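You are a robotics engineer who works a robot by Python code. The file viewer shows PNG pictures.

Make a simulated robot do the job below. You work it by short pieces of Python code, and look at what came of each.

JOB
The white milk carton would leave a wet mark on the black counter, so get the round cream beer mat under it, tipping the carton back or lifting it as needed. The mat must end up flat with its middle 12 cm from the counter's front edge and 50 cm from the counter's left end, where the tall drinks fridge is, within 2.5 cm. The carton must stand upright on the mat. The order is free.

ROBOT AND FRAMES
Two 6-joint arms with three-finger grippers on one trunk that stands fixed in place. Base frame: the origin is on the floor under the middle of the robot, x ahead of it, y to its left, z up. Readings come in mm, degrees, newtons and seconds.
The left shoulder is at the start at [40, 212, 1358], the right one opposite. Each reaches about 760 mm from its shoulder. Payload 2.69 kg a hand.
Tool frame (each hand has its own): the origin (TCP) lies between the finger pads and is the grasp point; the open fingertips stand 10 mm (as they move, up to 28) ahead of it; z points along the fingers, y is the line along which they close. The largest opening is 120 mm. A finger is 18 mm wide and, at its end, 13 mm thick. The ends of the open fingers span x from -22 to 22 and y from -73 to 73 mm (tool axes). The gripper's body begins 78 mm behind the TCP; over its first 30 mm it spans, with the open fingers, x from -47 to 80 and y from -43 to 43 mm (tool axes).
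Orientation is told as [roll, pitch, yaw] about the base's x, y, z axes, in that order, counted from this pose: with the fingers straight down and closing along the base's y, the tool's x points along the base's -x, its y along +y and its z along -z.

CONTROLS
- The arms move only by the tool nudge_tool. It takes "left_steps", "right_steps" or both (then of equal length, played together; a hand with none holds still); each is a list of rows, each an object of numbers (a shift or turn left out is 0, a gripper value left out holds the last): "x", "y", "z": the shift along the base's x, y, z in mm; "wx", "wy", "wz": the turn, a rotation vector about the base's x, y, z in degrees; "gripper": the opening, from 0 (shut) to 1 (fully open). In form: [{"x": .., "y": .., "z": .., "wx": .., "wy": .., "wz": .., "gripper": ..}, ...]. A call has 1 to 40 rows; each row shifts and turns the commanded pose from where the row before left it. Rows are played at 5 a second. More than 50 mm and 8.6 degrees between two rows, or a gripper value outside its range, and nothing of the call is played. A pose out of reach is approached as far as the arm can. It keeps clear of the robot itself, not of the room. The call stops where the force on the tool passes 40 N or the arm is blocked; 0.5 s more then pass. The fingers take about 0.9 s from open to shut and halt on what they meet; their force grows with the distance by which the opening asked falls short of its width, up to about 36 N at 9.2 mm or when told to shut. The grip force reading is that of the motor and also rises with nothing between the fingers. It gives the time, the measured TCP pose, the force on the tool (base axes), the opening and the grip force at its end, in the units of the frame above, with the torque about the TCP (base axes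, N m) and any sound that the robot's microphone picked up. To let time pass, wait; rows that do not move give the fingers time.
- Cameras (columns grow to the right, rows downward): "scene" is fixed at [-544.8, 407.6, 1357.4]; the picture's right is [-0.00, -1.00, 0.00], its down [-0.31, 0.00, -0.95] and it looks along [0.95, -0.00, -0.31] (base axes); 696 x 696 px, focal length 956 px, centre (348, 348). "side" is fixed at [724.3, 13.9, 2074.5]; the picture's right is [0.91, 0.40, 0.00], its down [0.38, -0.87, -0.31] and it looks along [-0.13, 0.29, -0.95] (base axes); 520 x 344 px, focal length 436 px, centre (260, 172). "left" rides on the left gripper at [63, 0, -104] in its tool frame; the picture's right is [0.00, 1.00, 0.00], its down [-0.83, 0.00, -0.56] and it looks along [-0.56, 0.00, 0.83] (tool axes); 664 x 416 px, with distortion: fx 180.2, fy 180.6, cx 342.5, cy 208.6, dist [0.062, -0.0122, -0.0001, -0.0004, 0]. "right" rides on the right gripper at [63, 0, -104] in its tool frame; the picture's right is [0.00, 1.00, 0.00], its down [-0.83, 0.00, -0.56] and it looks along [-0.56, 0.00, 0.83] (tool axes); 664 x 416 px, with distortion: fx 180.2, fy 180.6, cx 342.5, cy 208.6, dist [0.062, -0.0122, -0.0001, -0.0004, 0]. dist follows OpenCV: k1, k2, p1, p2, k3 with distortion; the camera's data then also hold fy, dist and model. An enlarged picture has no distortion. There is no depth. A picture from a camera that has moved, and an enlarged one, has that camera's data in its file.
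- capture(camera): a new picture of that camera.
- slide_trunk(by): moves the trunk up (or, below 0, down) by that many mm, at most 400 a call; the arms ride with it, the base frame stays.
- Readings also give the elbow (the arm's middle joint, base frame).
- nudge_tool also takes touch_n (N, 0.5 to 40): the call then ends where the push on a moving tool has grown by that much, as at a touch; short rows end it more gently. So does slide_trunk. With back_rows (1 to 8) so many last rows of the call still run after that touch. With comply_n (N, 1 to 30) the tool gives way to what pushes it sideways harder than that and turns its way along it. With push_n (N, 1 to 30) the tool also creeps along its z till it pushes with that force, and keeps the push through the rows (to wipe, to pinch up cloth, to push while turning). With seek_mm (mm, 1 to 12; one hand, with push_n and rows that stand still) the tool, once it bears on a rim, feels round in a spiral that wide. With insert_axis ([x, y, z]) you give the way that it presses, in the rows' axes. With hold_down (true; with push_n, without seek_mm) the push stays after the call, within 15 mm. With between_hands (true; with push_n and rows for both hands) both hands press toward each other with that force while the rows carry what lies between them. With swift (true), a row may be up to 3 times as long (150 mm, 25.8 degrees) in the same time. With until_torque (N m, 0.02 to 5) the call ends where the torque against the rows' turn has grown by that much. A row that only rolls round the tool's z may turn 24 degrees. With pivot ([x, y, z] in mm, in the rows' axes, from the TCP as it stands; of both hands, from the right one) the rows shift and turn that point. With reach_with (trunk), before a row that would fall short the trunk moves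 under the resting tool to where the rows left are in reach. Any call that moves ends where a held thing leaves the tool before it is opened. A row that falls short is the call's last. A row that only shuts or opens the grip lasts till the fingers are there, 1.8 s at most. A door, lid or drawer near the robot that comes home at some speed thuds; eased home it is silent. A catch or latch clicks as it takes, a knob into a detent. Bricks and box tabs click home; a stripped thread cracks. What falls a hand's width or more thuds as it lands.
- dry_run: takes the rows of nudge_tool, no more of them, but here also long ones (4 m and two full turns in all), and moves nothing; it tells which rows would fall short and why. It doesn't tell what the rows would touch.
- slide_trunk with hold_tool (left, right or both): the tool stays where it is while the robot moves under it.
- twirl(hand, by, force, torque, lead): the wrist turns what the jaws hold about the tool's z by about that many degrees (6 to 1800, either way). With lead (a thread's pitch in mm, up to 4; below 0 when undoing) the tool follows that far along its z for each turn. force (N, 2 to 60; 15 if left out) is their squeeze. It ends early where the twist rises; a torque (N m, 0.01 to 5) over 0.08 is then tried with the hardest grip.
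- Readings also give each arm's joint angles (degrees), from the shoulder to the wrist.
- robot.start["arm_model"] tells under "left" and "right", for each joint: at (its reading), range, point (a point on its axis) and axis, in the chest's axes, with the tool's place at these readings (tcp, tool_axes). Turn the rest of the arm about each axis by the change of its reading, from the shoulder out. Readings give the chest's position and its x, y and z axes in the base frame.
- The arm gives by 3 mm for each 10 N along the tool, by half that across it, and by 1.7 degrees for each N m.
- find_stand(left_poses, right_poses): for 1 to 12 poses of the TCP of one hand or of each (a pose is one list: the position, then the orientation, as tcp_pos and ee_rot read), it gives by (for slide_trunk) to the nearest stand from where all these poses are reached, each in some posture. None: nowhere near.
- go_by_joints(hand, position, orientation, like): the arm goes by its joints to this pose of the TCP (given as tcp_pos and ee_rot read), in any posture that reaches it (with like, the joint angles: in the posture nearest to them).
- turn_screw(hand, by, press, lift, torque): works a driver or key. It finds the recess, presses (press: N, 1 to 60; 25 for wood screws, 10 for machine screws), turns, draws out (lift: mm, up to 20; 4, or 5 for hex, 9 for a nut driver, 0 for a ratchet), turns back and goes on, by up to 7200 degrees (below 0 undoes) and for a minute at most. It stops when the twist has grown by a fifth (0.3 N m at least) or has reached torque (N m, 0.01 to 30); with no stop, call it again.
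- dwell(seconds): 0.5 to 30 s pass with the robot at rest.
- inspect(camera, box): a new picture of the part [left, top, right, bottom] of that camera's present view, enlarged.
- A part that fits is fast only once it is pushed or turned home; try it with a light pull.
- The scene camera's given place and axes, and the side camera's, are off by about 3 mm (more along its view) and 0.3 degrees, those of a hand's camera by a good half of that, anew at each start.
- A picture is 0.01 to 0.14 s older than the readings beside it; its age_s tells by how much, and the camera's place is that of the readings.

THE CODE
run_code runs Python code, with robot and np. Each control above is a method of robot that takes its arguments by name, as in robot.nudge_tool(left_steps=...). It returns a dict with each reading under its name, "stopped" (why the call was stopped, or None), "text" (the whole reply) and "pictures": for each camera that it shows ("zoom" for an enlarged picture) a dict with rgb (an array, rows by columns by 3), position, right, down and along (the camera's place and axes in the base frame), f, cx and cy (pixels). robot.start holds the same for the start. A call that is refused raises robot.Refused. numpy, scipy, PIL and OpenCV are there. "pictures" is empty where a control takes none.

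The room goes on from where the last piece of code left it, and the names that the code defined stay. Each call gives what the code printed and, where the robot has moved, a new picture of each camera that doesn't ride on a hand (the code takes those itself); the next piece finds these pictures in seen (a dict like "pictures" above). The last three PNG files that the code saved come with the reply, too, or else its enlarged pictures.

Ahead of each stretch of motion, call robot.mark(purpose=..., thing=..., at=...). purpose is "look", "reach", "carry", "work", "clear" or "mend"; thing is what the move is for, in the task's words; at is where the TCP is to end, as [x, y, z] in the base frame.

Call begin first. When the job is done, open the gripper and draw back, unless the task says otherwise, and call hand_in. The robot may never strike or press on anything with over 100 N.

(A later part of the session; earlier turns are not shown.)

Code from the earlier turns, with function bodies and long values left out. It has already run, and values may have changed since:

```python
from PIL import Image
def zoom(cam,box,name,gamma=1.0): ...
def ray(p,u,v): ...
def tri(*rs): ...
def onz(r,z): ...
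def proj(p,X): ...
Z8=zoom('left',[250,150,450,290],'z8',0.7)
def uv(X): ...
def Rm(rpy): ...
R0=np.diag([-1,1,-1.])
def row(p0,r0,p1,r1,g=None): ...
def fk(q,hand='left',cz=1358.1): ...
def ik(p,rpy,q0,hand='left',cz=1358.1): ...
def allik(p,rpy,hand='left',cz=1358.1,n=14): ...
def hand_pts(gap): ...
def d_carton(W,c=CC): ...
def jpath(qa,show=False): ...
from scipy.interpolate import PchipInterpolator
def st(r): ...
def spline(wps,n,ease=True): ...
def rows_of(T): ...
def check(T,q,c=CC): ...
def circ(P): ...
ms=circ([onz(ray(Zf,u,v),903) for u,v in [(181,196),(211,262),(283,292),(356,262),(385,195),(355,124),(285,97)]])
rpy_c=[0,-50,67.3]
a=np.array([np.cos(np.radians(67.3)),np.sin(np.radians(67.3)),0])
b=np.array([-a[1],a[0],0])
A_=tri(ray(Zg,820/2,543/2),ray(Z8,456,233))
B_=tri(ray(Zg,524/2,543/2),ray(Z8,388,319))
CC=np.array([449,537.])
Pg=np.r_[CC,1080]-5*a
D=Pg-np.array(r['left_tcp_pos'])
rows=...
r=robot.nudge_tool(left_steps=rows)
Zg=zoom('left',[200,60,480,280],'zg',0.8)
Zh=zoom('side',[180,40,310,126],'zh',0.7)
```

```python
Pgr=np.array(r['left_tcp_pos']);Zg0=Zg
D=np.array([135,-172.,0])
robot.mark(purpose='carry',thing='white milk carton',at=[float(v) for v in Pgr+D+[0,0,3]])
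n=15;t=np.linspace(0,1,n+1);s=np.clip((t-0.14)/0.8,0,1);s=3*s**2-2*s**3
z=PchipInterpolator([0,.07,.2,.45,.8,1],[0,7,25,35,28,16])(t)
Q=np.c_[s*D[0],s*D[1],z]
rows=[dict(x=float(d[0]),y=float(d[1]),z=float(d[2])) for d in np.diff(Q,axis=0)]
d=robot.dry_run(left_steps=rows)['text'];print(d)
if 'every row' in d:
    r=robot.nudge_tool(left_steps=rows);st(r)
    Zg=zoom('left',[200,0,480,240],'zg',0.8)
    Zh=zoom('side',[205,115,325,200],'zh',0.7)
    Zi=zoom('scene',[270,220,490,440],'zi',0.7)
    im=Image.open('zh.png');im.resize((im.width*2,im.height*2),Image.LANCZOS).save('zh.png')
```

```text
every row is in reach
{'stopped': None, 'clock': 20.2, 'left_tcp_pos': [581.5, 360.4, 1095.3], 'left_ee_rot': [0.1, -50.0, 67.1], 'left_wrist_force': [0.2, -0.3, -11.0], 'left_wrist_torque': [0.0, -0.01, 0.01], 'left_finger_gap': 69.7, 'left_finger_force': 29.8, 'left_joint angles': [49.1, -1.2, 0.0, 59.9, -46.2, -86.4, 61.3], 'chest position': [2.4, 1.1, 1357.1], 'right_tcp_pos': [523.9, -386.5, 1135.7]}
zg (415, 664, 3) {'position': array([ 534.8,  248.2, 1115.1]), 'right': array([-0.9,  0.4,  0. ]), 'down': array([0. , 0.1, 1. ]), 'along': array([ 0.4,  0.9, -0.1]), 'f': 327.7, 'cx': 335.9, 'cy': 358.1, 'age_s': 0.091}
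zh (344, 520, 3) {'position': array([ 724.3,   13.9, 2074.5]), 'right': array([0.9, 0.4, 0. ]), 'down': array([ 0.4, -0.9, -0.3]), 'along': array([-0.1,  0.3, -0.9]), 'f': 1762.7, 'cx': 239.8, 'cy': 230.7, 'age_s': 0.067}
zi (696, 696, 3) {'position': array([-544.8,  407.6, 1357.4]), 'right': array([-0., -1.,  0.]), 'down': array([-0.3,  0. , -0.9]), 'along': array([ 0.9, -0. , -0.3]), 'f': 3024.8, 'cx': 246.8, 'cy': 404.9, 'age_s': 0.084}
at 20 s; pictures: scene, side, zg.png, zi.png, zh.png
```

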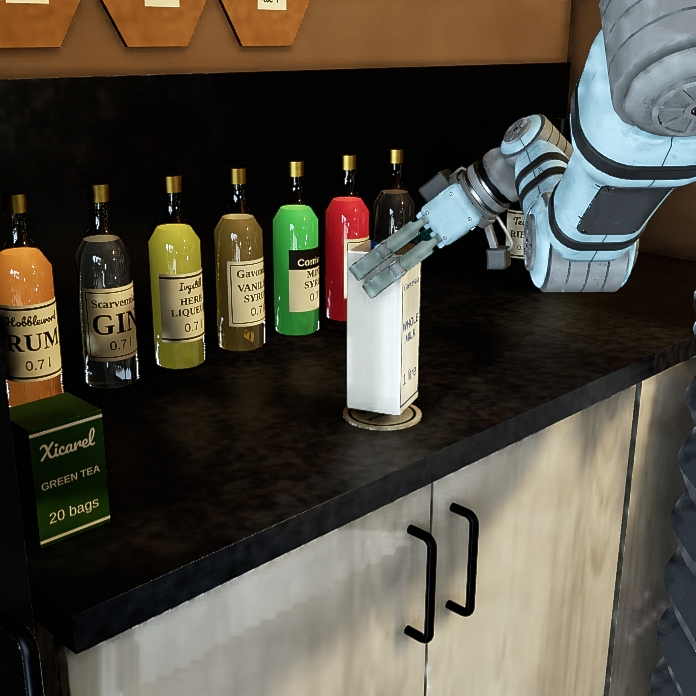

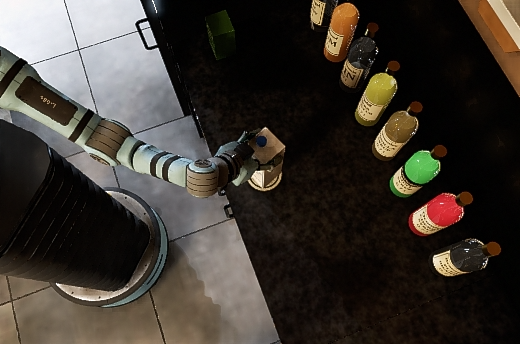

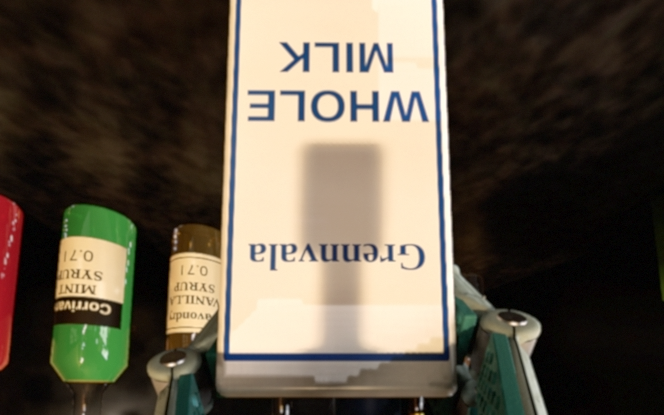

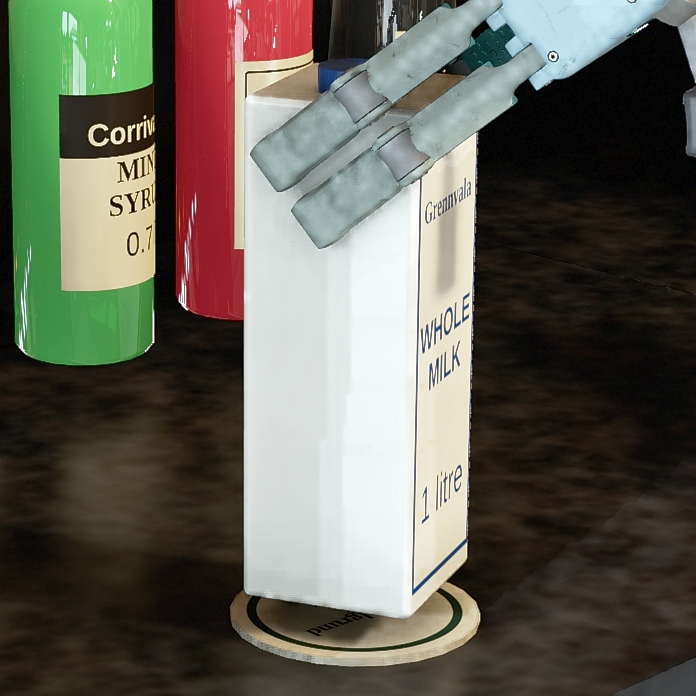

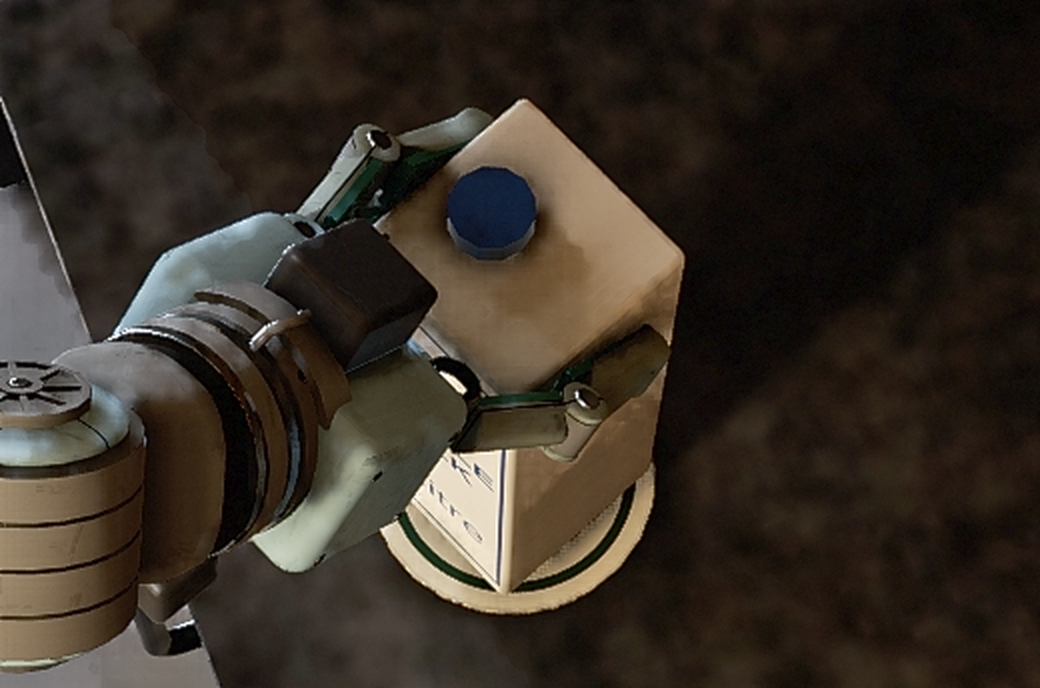

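```python
zb=915
Bb=onz(ray(Zh,506/2,595/2),zb);Cb=onz(ray(Zh,651/2,467/2),zb)
print(Bb,Cb,np.linalg.norm(Bb-Cb));cs=((Bb+Cb)/2+34.2*b);print('side centre',cs,'mat',ms[0],'need',ms[0]-cs[:2])
Db=onz(ray(Zi,244,594),zb);Bb2=onz(ray(Zi,467,560),zb);Ab=onz(ray(Zi,408,619),zb)
m2=onz(ray(Zi,356,611),903);print('scene',(Db+Bb2)/2,m2,'need',m2-(Db+Bb2)/2, Ab+34.2*(a-b))
Dt=onz(ray(Zh,523/2,97/2),1115);Ct=onz(ray(Zh,685/2,258/2),1115);print('top centre',(Dt+Ct)/2-34.2*a)
```

```text
[597.1 323.7 915. ] [624.4 386.2 915. ] 68.22575402914029
side centre [579.2 368.2 915. ] mat [580.2 368. ] need [ 1.  -0.2]
scene [574.6 363.7 915. ] [568.  364.2 903. ] need [ -6.5   0.5 -12. ] [575.3 364.  915. ]
top centre [ 580.5  367.6 1115. ]
at 20 s; pictures: none, as the robot has not moved
```

```python
r=robot.nudge_tool(left_steps=[dict(x=0.5,z=-4),dict(z=-4),dict(z=-2)]+[dict(z=-1.2)]*7,touch_n=9);st(r)
Zh=zoom('side',[205,115,325,200],'zh',0.7)
Zi=zoom('scene',[320,330,440,450],'zi',0.7)
```

```text
{'stopped': "stopped in row 10 (left hand): the force on the tool changed by as much as was asked; the commanded pose now lies on the row's line, as far along as the tool got", 'clock': 23.0, 'left_tcp_pos': [581.8, 359.1, 1082.7], 'left_ee_rot': [-0.2, -50.2, 67.4], 'left_wrist_force': [0.4, -0.2, -8.2], 'left_wrist_torque': [-0.03, -0.08, 0.03], 'left_finger_gap': 69.7, 'left_finger_force': 30.3, 'left_joint angles': [48.2, -1.3, 0.0, 58.2, -46.6, -84.4, 63.4], 'chest position': [1.9, 0.6, 1357.1], 'right_tcp_pos': [523.5, -386.8, 1135.8]}
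zh (344, 520, 3) {'position': array([ 724.3,   13.9, 2074.5]), 'right': array([0.9, 0.4, 0. ]), 'down': array([ 0.4, -0.9, -0.3]), 'along': array([-0.1,  0.3, -0.9]), 'f': 1762.7, 'cx': 239.8, 'cy': 230.7, 'age_s': 0.079}
zi (696, 696, 3) {'position': array([-544.8,  407.6, 1357.4]), 'right': array([-0., -1.,  0.]), 'down': array([-0.3,  0. , -0.9]), 'along': array([ 0.9, -0. , -0.3]), 'f': 5545.5, 'cx': 162.4, 'cy': 104.4, 'age_s': 0.064}
at 23 s; pictures: scene, side, zh.png, zi.png
```

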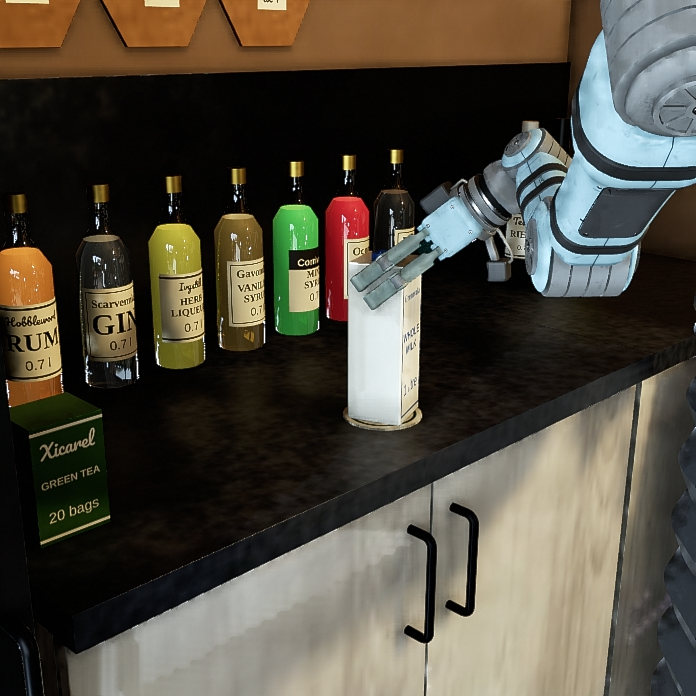

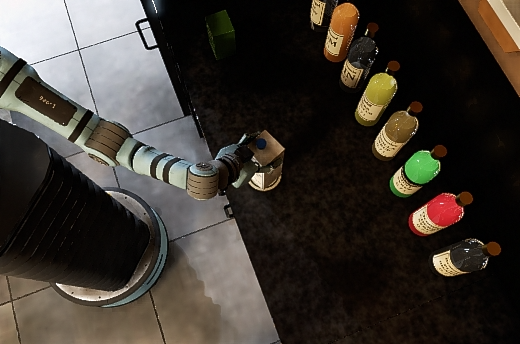

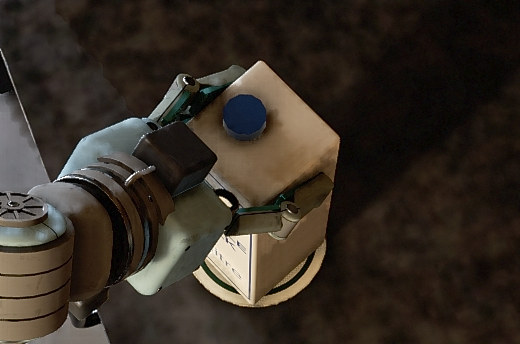

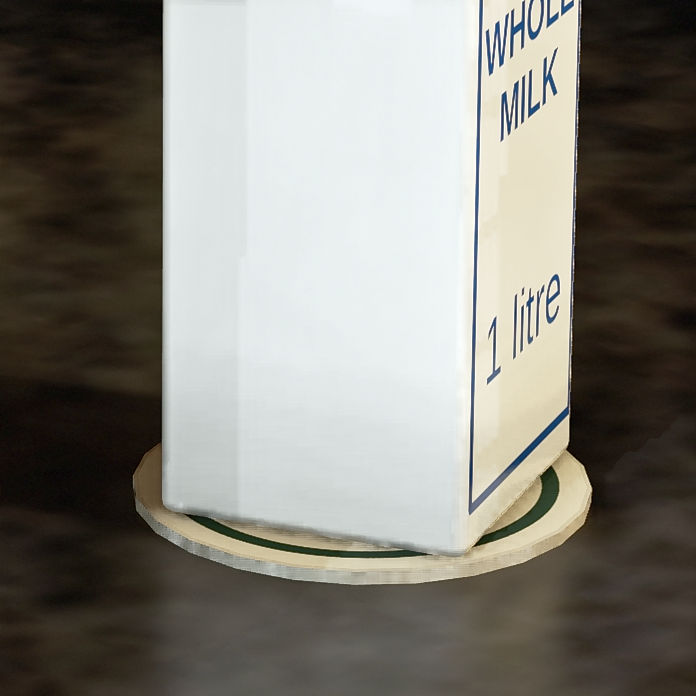

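```python
Pn=np.array(r['left_tcp_pos']);Dv=-135*a+[0,0,45]
rows=[dict(z=-1.5),dict(gripper=.6),dict(gripper=.75),dict(gripper=.92)]+[dict(x=float(Dv[0]*k),y=float(Dv[1]*k),z=float(Dv[2]*k),gripper=1.0) for k in [.05,.13,.2,.22,.2,.13,.07]]
d=robot.dry_run(left_steps=rows)['text'];print(d)
if 'every row' in d:
    robot.mark(purpose='clear',thing='white milk carton',at=[float(v) for v in Pn+Dv])
    r=robot.nudge_tool(left_steps=rows);st(r);print(r['text'][-200:])
    Zh=zoom('side',[205,115,325,200],'zh',0.7)
    Zi=zoom('scene',[320,330,440,450],'zi',0.7)
    im=Image.open('zh.png');im.resize((im.width*2,im.height*2),Image.LANCZOS).save('zh.png')
```

```text
left hand would fall short: row 10, 11 (row 10: the arm would meet the robot's body; short by 15.0 mm and 0.0 degrees; the last pose is in reach with the trunk moved by -200.0 mm; with reach_with the robot looks for a place from which the rows are in reach)
at 23 s; pictures: scene, side
```

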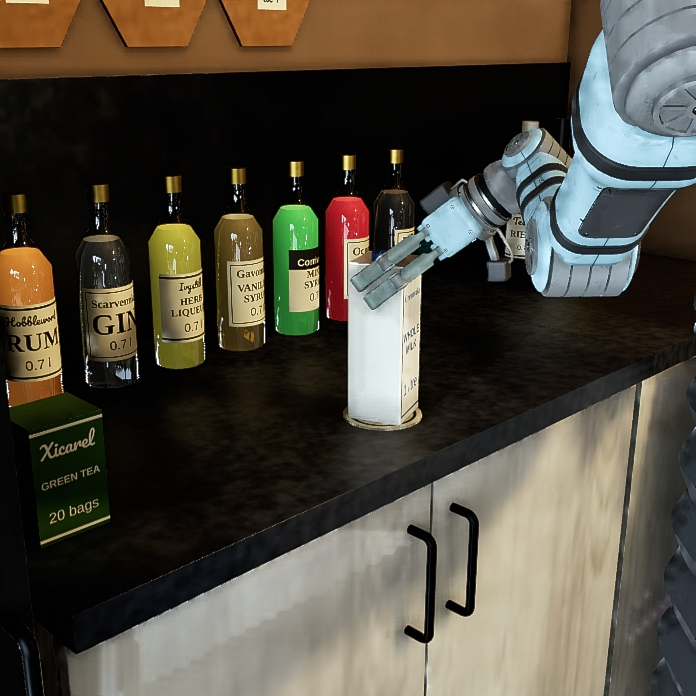

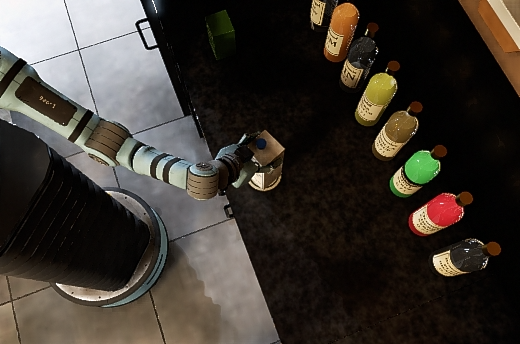

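```python
Cn=Pn[:2]+5*a[:2]
T=spline([[*Pn,*rpy_c,.92],[*(Pn-55*a+[0,0,35]),0,-51,65,1],[480,275,1165,0,-58,45,1]],9)
check(T,np.array(r['left_joint angles']),Cn)
rows=[dict(z=-1.5),dict(gripper=.6),dict(gripper=.75),dict(gripper=.92)]+rows_of(T)
print(robot.dry_run(left_steps=rows)['text'])
```

```text
[ 581.8  359.1 1082.7    0.   -50.    67.3    0.9] [ 49.   -1.1   0.   56.5 -46.3 -84.   63.9] 0.0 clear 19 minz 1057
[ 579.2  347.9 1089.6    0.   -50.    67.2    0.9] [ 48.6  -2.6   0.   58.9 -47.5 -85.8  62.9] 0.0 clear 19 minz 1064
[ 573.9  331.7 1099.7    0.   -50.3   66.7    1. ] [ 47.6  -4.9   0.   63.1 -49.4 -88.3  60.9] 0.0 clear 20 minz 1075
[ 565.7  315.  1111.6    0.   -50.7   65.7    1. ] [ 45.9  -7.5   0.   68.9 -51.8 -90.6  57.7] 0.0 clear 25 minz 1088
[ 554.7  302.8 1123.6    0.   -51.4   64.1    1. ] [ 43.5  -9.8   0.   75.9 -54.1 -92.3  53.2] 0.0 clear 40 minz 1100
[ 540.2  292.1 1135.3    0.   -52.5   61.1    1. ] [ 39.8 -12.3   0.   84.9 -56.2 -92.6  46.8] 0.0 clear 58 minz 1112
[ 523.4  283.5 1145.9    0.   -53.9   56.9    1. ] [ 35.2 -15.    0.   94.9 -57.6 -91.4  39.1] 0.0 clear 77 minz 1122
[ 506.   278.  1154.7    0.   -55.5   52.2    1. ] [ 30.5 -17.4   0.  104.5 -57.6 -89.2  31.1] 0.0 clear 93 minz 1131
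[ 490.7  275.5 1161.1    0.   -57.    48.     1. ] [ 26.4 -19.    0.  112.6 -56.1 -87.1  24.3] 0.0 clear 106 minz 1137
[ 480.  275. 1165.    0.  -58.   45.    1.] [ 23.6 -19.7   0.  118.  -54.2 -85.9  19.6] 0.0 clear 115 minz 1141
left hand would fall short: row 11, 12, 13 (row 11: the arm would meet the robot's body; short by 20.0 mm and 5.0 degrees; the last pose is in reach with the trunk moved by -200.0 mm; with reach_with the robot looks for a place from which the rows are in reach)
at 23 s; pictures: scene, side
```

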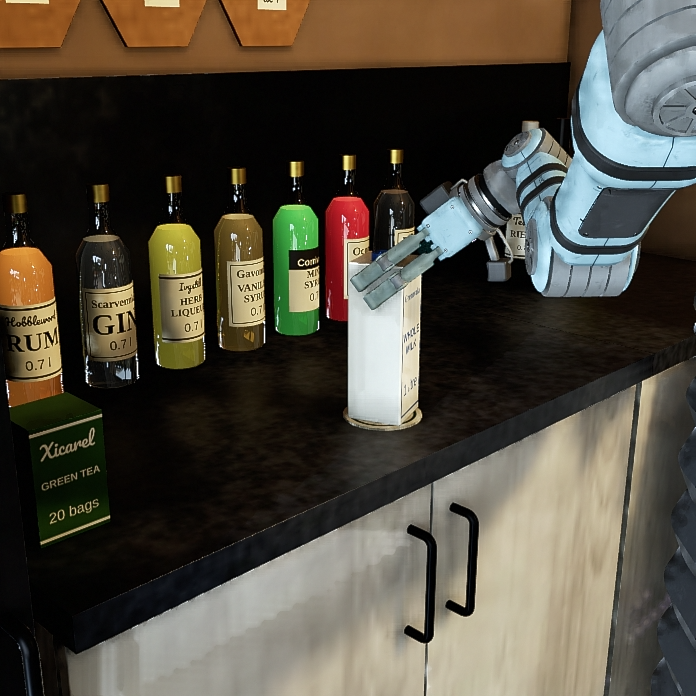

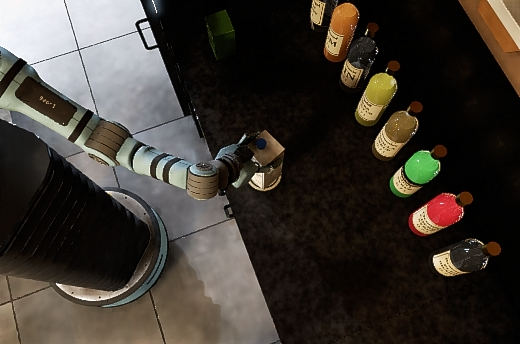

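```python
T=spline([[*Pn,*rpy_c,.92],[*(Pn-35*a+[0,0,52]),0,-53,63,1],[490,335,1195,0,-66,30,1]],10)
check(T,np.array(r['left_joint angles']),Cn)
rows=[dict(z=-1.5),dict(gripper=.6),dict(gripper=.75),dict(gripper=.92)]+rows_of(T)
d=robot.dry_run(left_steps=rows)['text'];print(d)
cl=min(d_carton(hand_pts(120*min(t[6],1))@(Rm(t[3:6]).as_matrix()@R0).T+t[:3],Cn) for t in T)
if 'every row' in d and cl>17:
    robot.mark(purpose='clear',thing='white milk carton',at=[490.,335.,1195.])
    r=robot.nudge_tool(left_steps=rows);st(r);print(r['text'][-200:])
    Zh=zoom('side',[205,115,325,200],'zh',0.7)
    Zi=zoom('scene',[320,330,440,450],'zi',0.7)
    im=Image.open('zh.png');im.resize((im.width*2,im.height*2),Image.LANCZOS).save('zh.png')
```

```text
[ 581.8  359.1 1082.7    0.   -50.    67.3    0.9] [ 49.   -1.1   0.   56.5 -46.3 -84.   63.9] 0.0 clear 19 minz 1057
[ 580.2  350.9 1093.7    0.   -50.4   67.     0.9] [ 48.8  -2.3   0.   59.4 -47.4 -85.8  62.2] 0.0 clear 20 minz 1068
[ 577.   339.  1109.5    0.   -51.2   66.     1. ] [ 48.   -4.1   0.   64.1 -49.2 -88.   59.1] 0.0 clear 20 minz 1085
[ 571.6  328.6 1127.     0.   -52.3   64.1    1. ] [ 46.6  -5.8   0.   70.4 -50.9 -89.7  54.7] 0.0 clear 24 minz 1103
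[ 564.1  326.8 1142.3    0.   -53.8   61.5    1. ] [ 44.2  -6.5   0.   77.9 -51.5 -90.3  49.1] 0.0 clear 36 minz 1119
[ 553.7  327.  1156.9    0.   -55.7   57.5    1. ] [ 40.7  -6.7   0.   87.2 -50.9 -90.   41.9] 0.0 clear 51 minz 1133
[ 540.7  327.6 1170.2    0.   -57.9   52.1    1. ] [ 36.5  -6.3   0.   97.7 -48.2 -89.2  33.8] 0.0 clear 65 minz 1146
[ 526.2  329.  1180.9    0.   -60.3   45.9    1. ] [ 32.   -4.8   0.  108.  -43.1 -88.5  26.4] 0.0 clear 80 minz 1157
[ 511.6  330.9 1188.5    0.   -62.6   39.5    1. ] [ 27.5  -1.6   0.  117.1 -35.8 -88.3  21. ] 0.0 clear 91 minz 1161
[ 498.9  333.1 1192.9    0.   -64.6   33.9    1. ] [ 23.6   3.1   0.  124.  -27.8 -88.5  19. ] 0.0 clear 99 minz 1161
[ 490.  335. 1195.    0.  -66.   30.    1.] [ 20.6   7.6   0.  128.2 -21.4 -88.4  19.4] 0.0 clear 104 minz 1161
every row is in reach
{'stopped': None, 'clock': 27.0, 'left_tcp_pos': [489.8, 337.7, 1193.1], 'left_ee_rot': [-0.8, -66.4, 30.4], 'left_wrist_force': [0.0, 0.3, -0.1], 'left_wrist_torque': [0.0, -0.01, 0.01], 'left_finger_gap': 119.5, 'left_finger_force': 0.0, 'left_joint angles': [19.7, 8.5, 0.0, 128.3, -20.7, -87.4, 20.4], 'chest position': [-0.2, -0.1, 1357.7], 'right_tcp_pos': [521.4, -385.2, 1136.0]}
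n about the tool's z of: [190.0, -150.0]
trunk travel left (down, up): [-485.0, 12.0]
chest position: [-0.2, -0.1, 1357.7]
chest axes: [[1.0, 0.0, -0.0002], [0.0, 1.0, -0.0001], [0.0002, 0.0001, 1.0]]
zh (344, 520, 3) {'position': array([ 724.3,   13.9, 2074.5]), 'right': array([0.9, 0.4, 0. ]), 'down': array([ 0.4, -0.9, -0.3]), 'along': array([-0.1,  0.3, -0.9]), 'f': 1762.7, 'cx': 239.8, 'cy': 230.7, 'age_s': 0.072}
zi (696, 696, 3) {'position': array([-544.8,  407.6, 1357.4]), 'right': array([-0., -1.,  0.]), 'down': array([-0.3,  0. , -0.9]), 'along': array([ 0.9, -0. , -0.3]), 'f': 5545.5, 'cx': 162.4, 'cy': 104.4, 'age_s': 0.09}
at 27 s; pictures: scene, side, zi.png, zh.png
```

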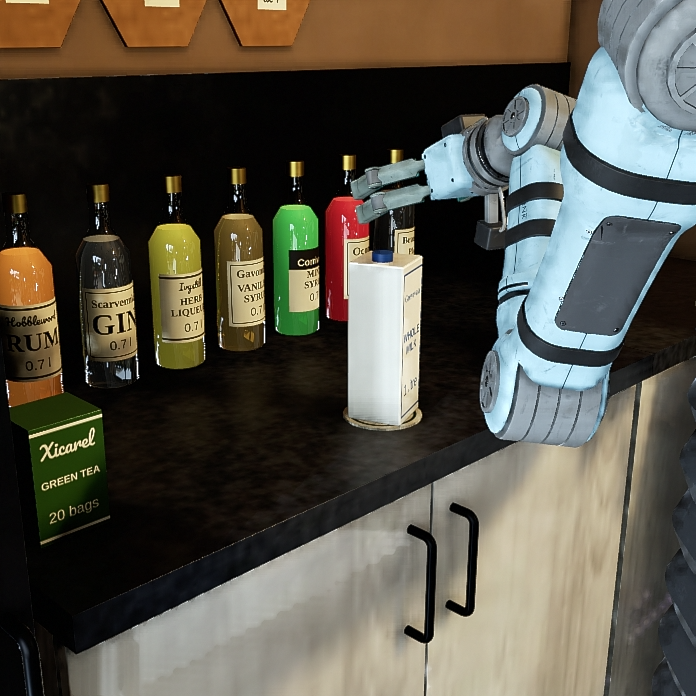

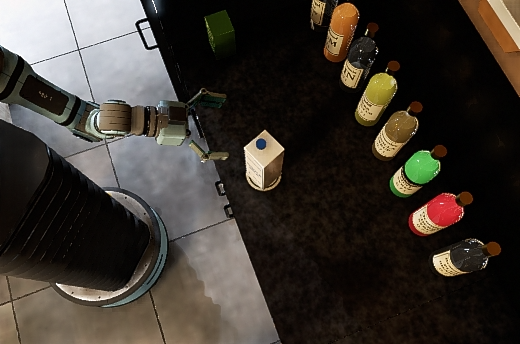

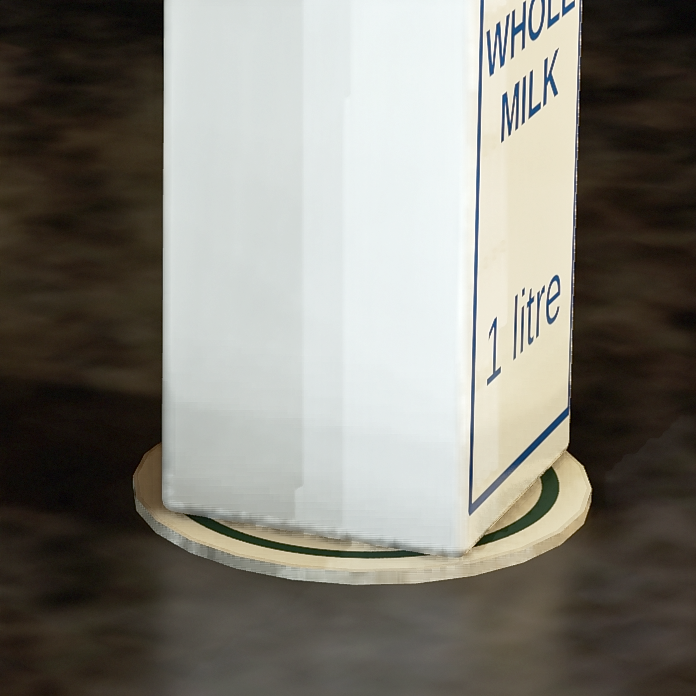

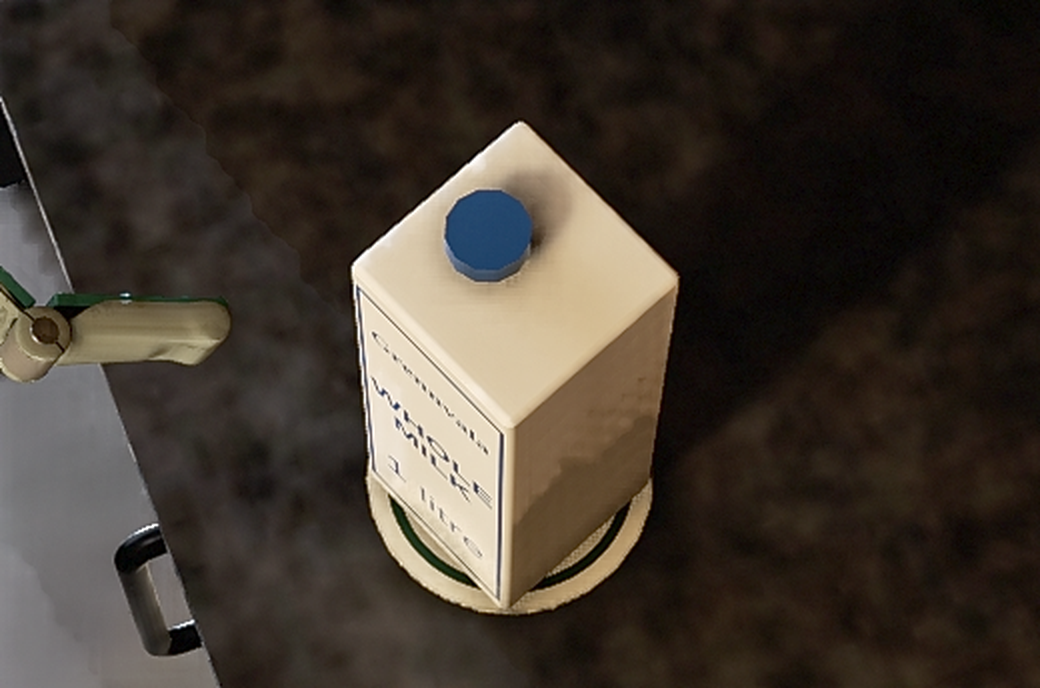

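```python
mf=circ([onz(ray(Zh,u/2,v/2),903) for u,v in [(365,480),(383,542),(440,597),(510,614),(580,596),(635,541),(653,482)]])
tc=np.mean([onz(ray(Zh,u/2,v/2),1103) for u,v in [(350,266),(521,121),(679,276),(511,426)]],0)
print('mat',mf,uv(mf[0]),'carton top centre',tc,'offset',tc[:2]-mf[0])
```

```text
mat (array([579.1, 367.2]), np.float64(50.23352519130895)) [501.7 121.2] carton top centre [ 580.2  365.7 1103. ] offset [ 1.  -1.5]
at 27 s; pictures: none, as the robot has not moved
```

Request:
hand_in()

```text
Handed in.
```

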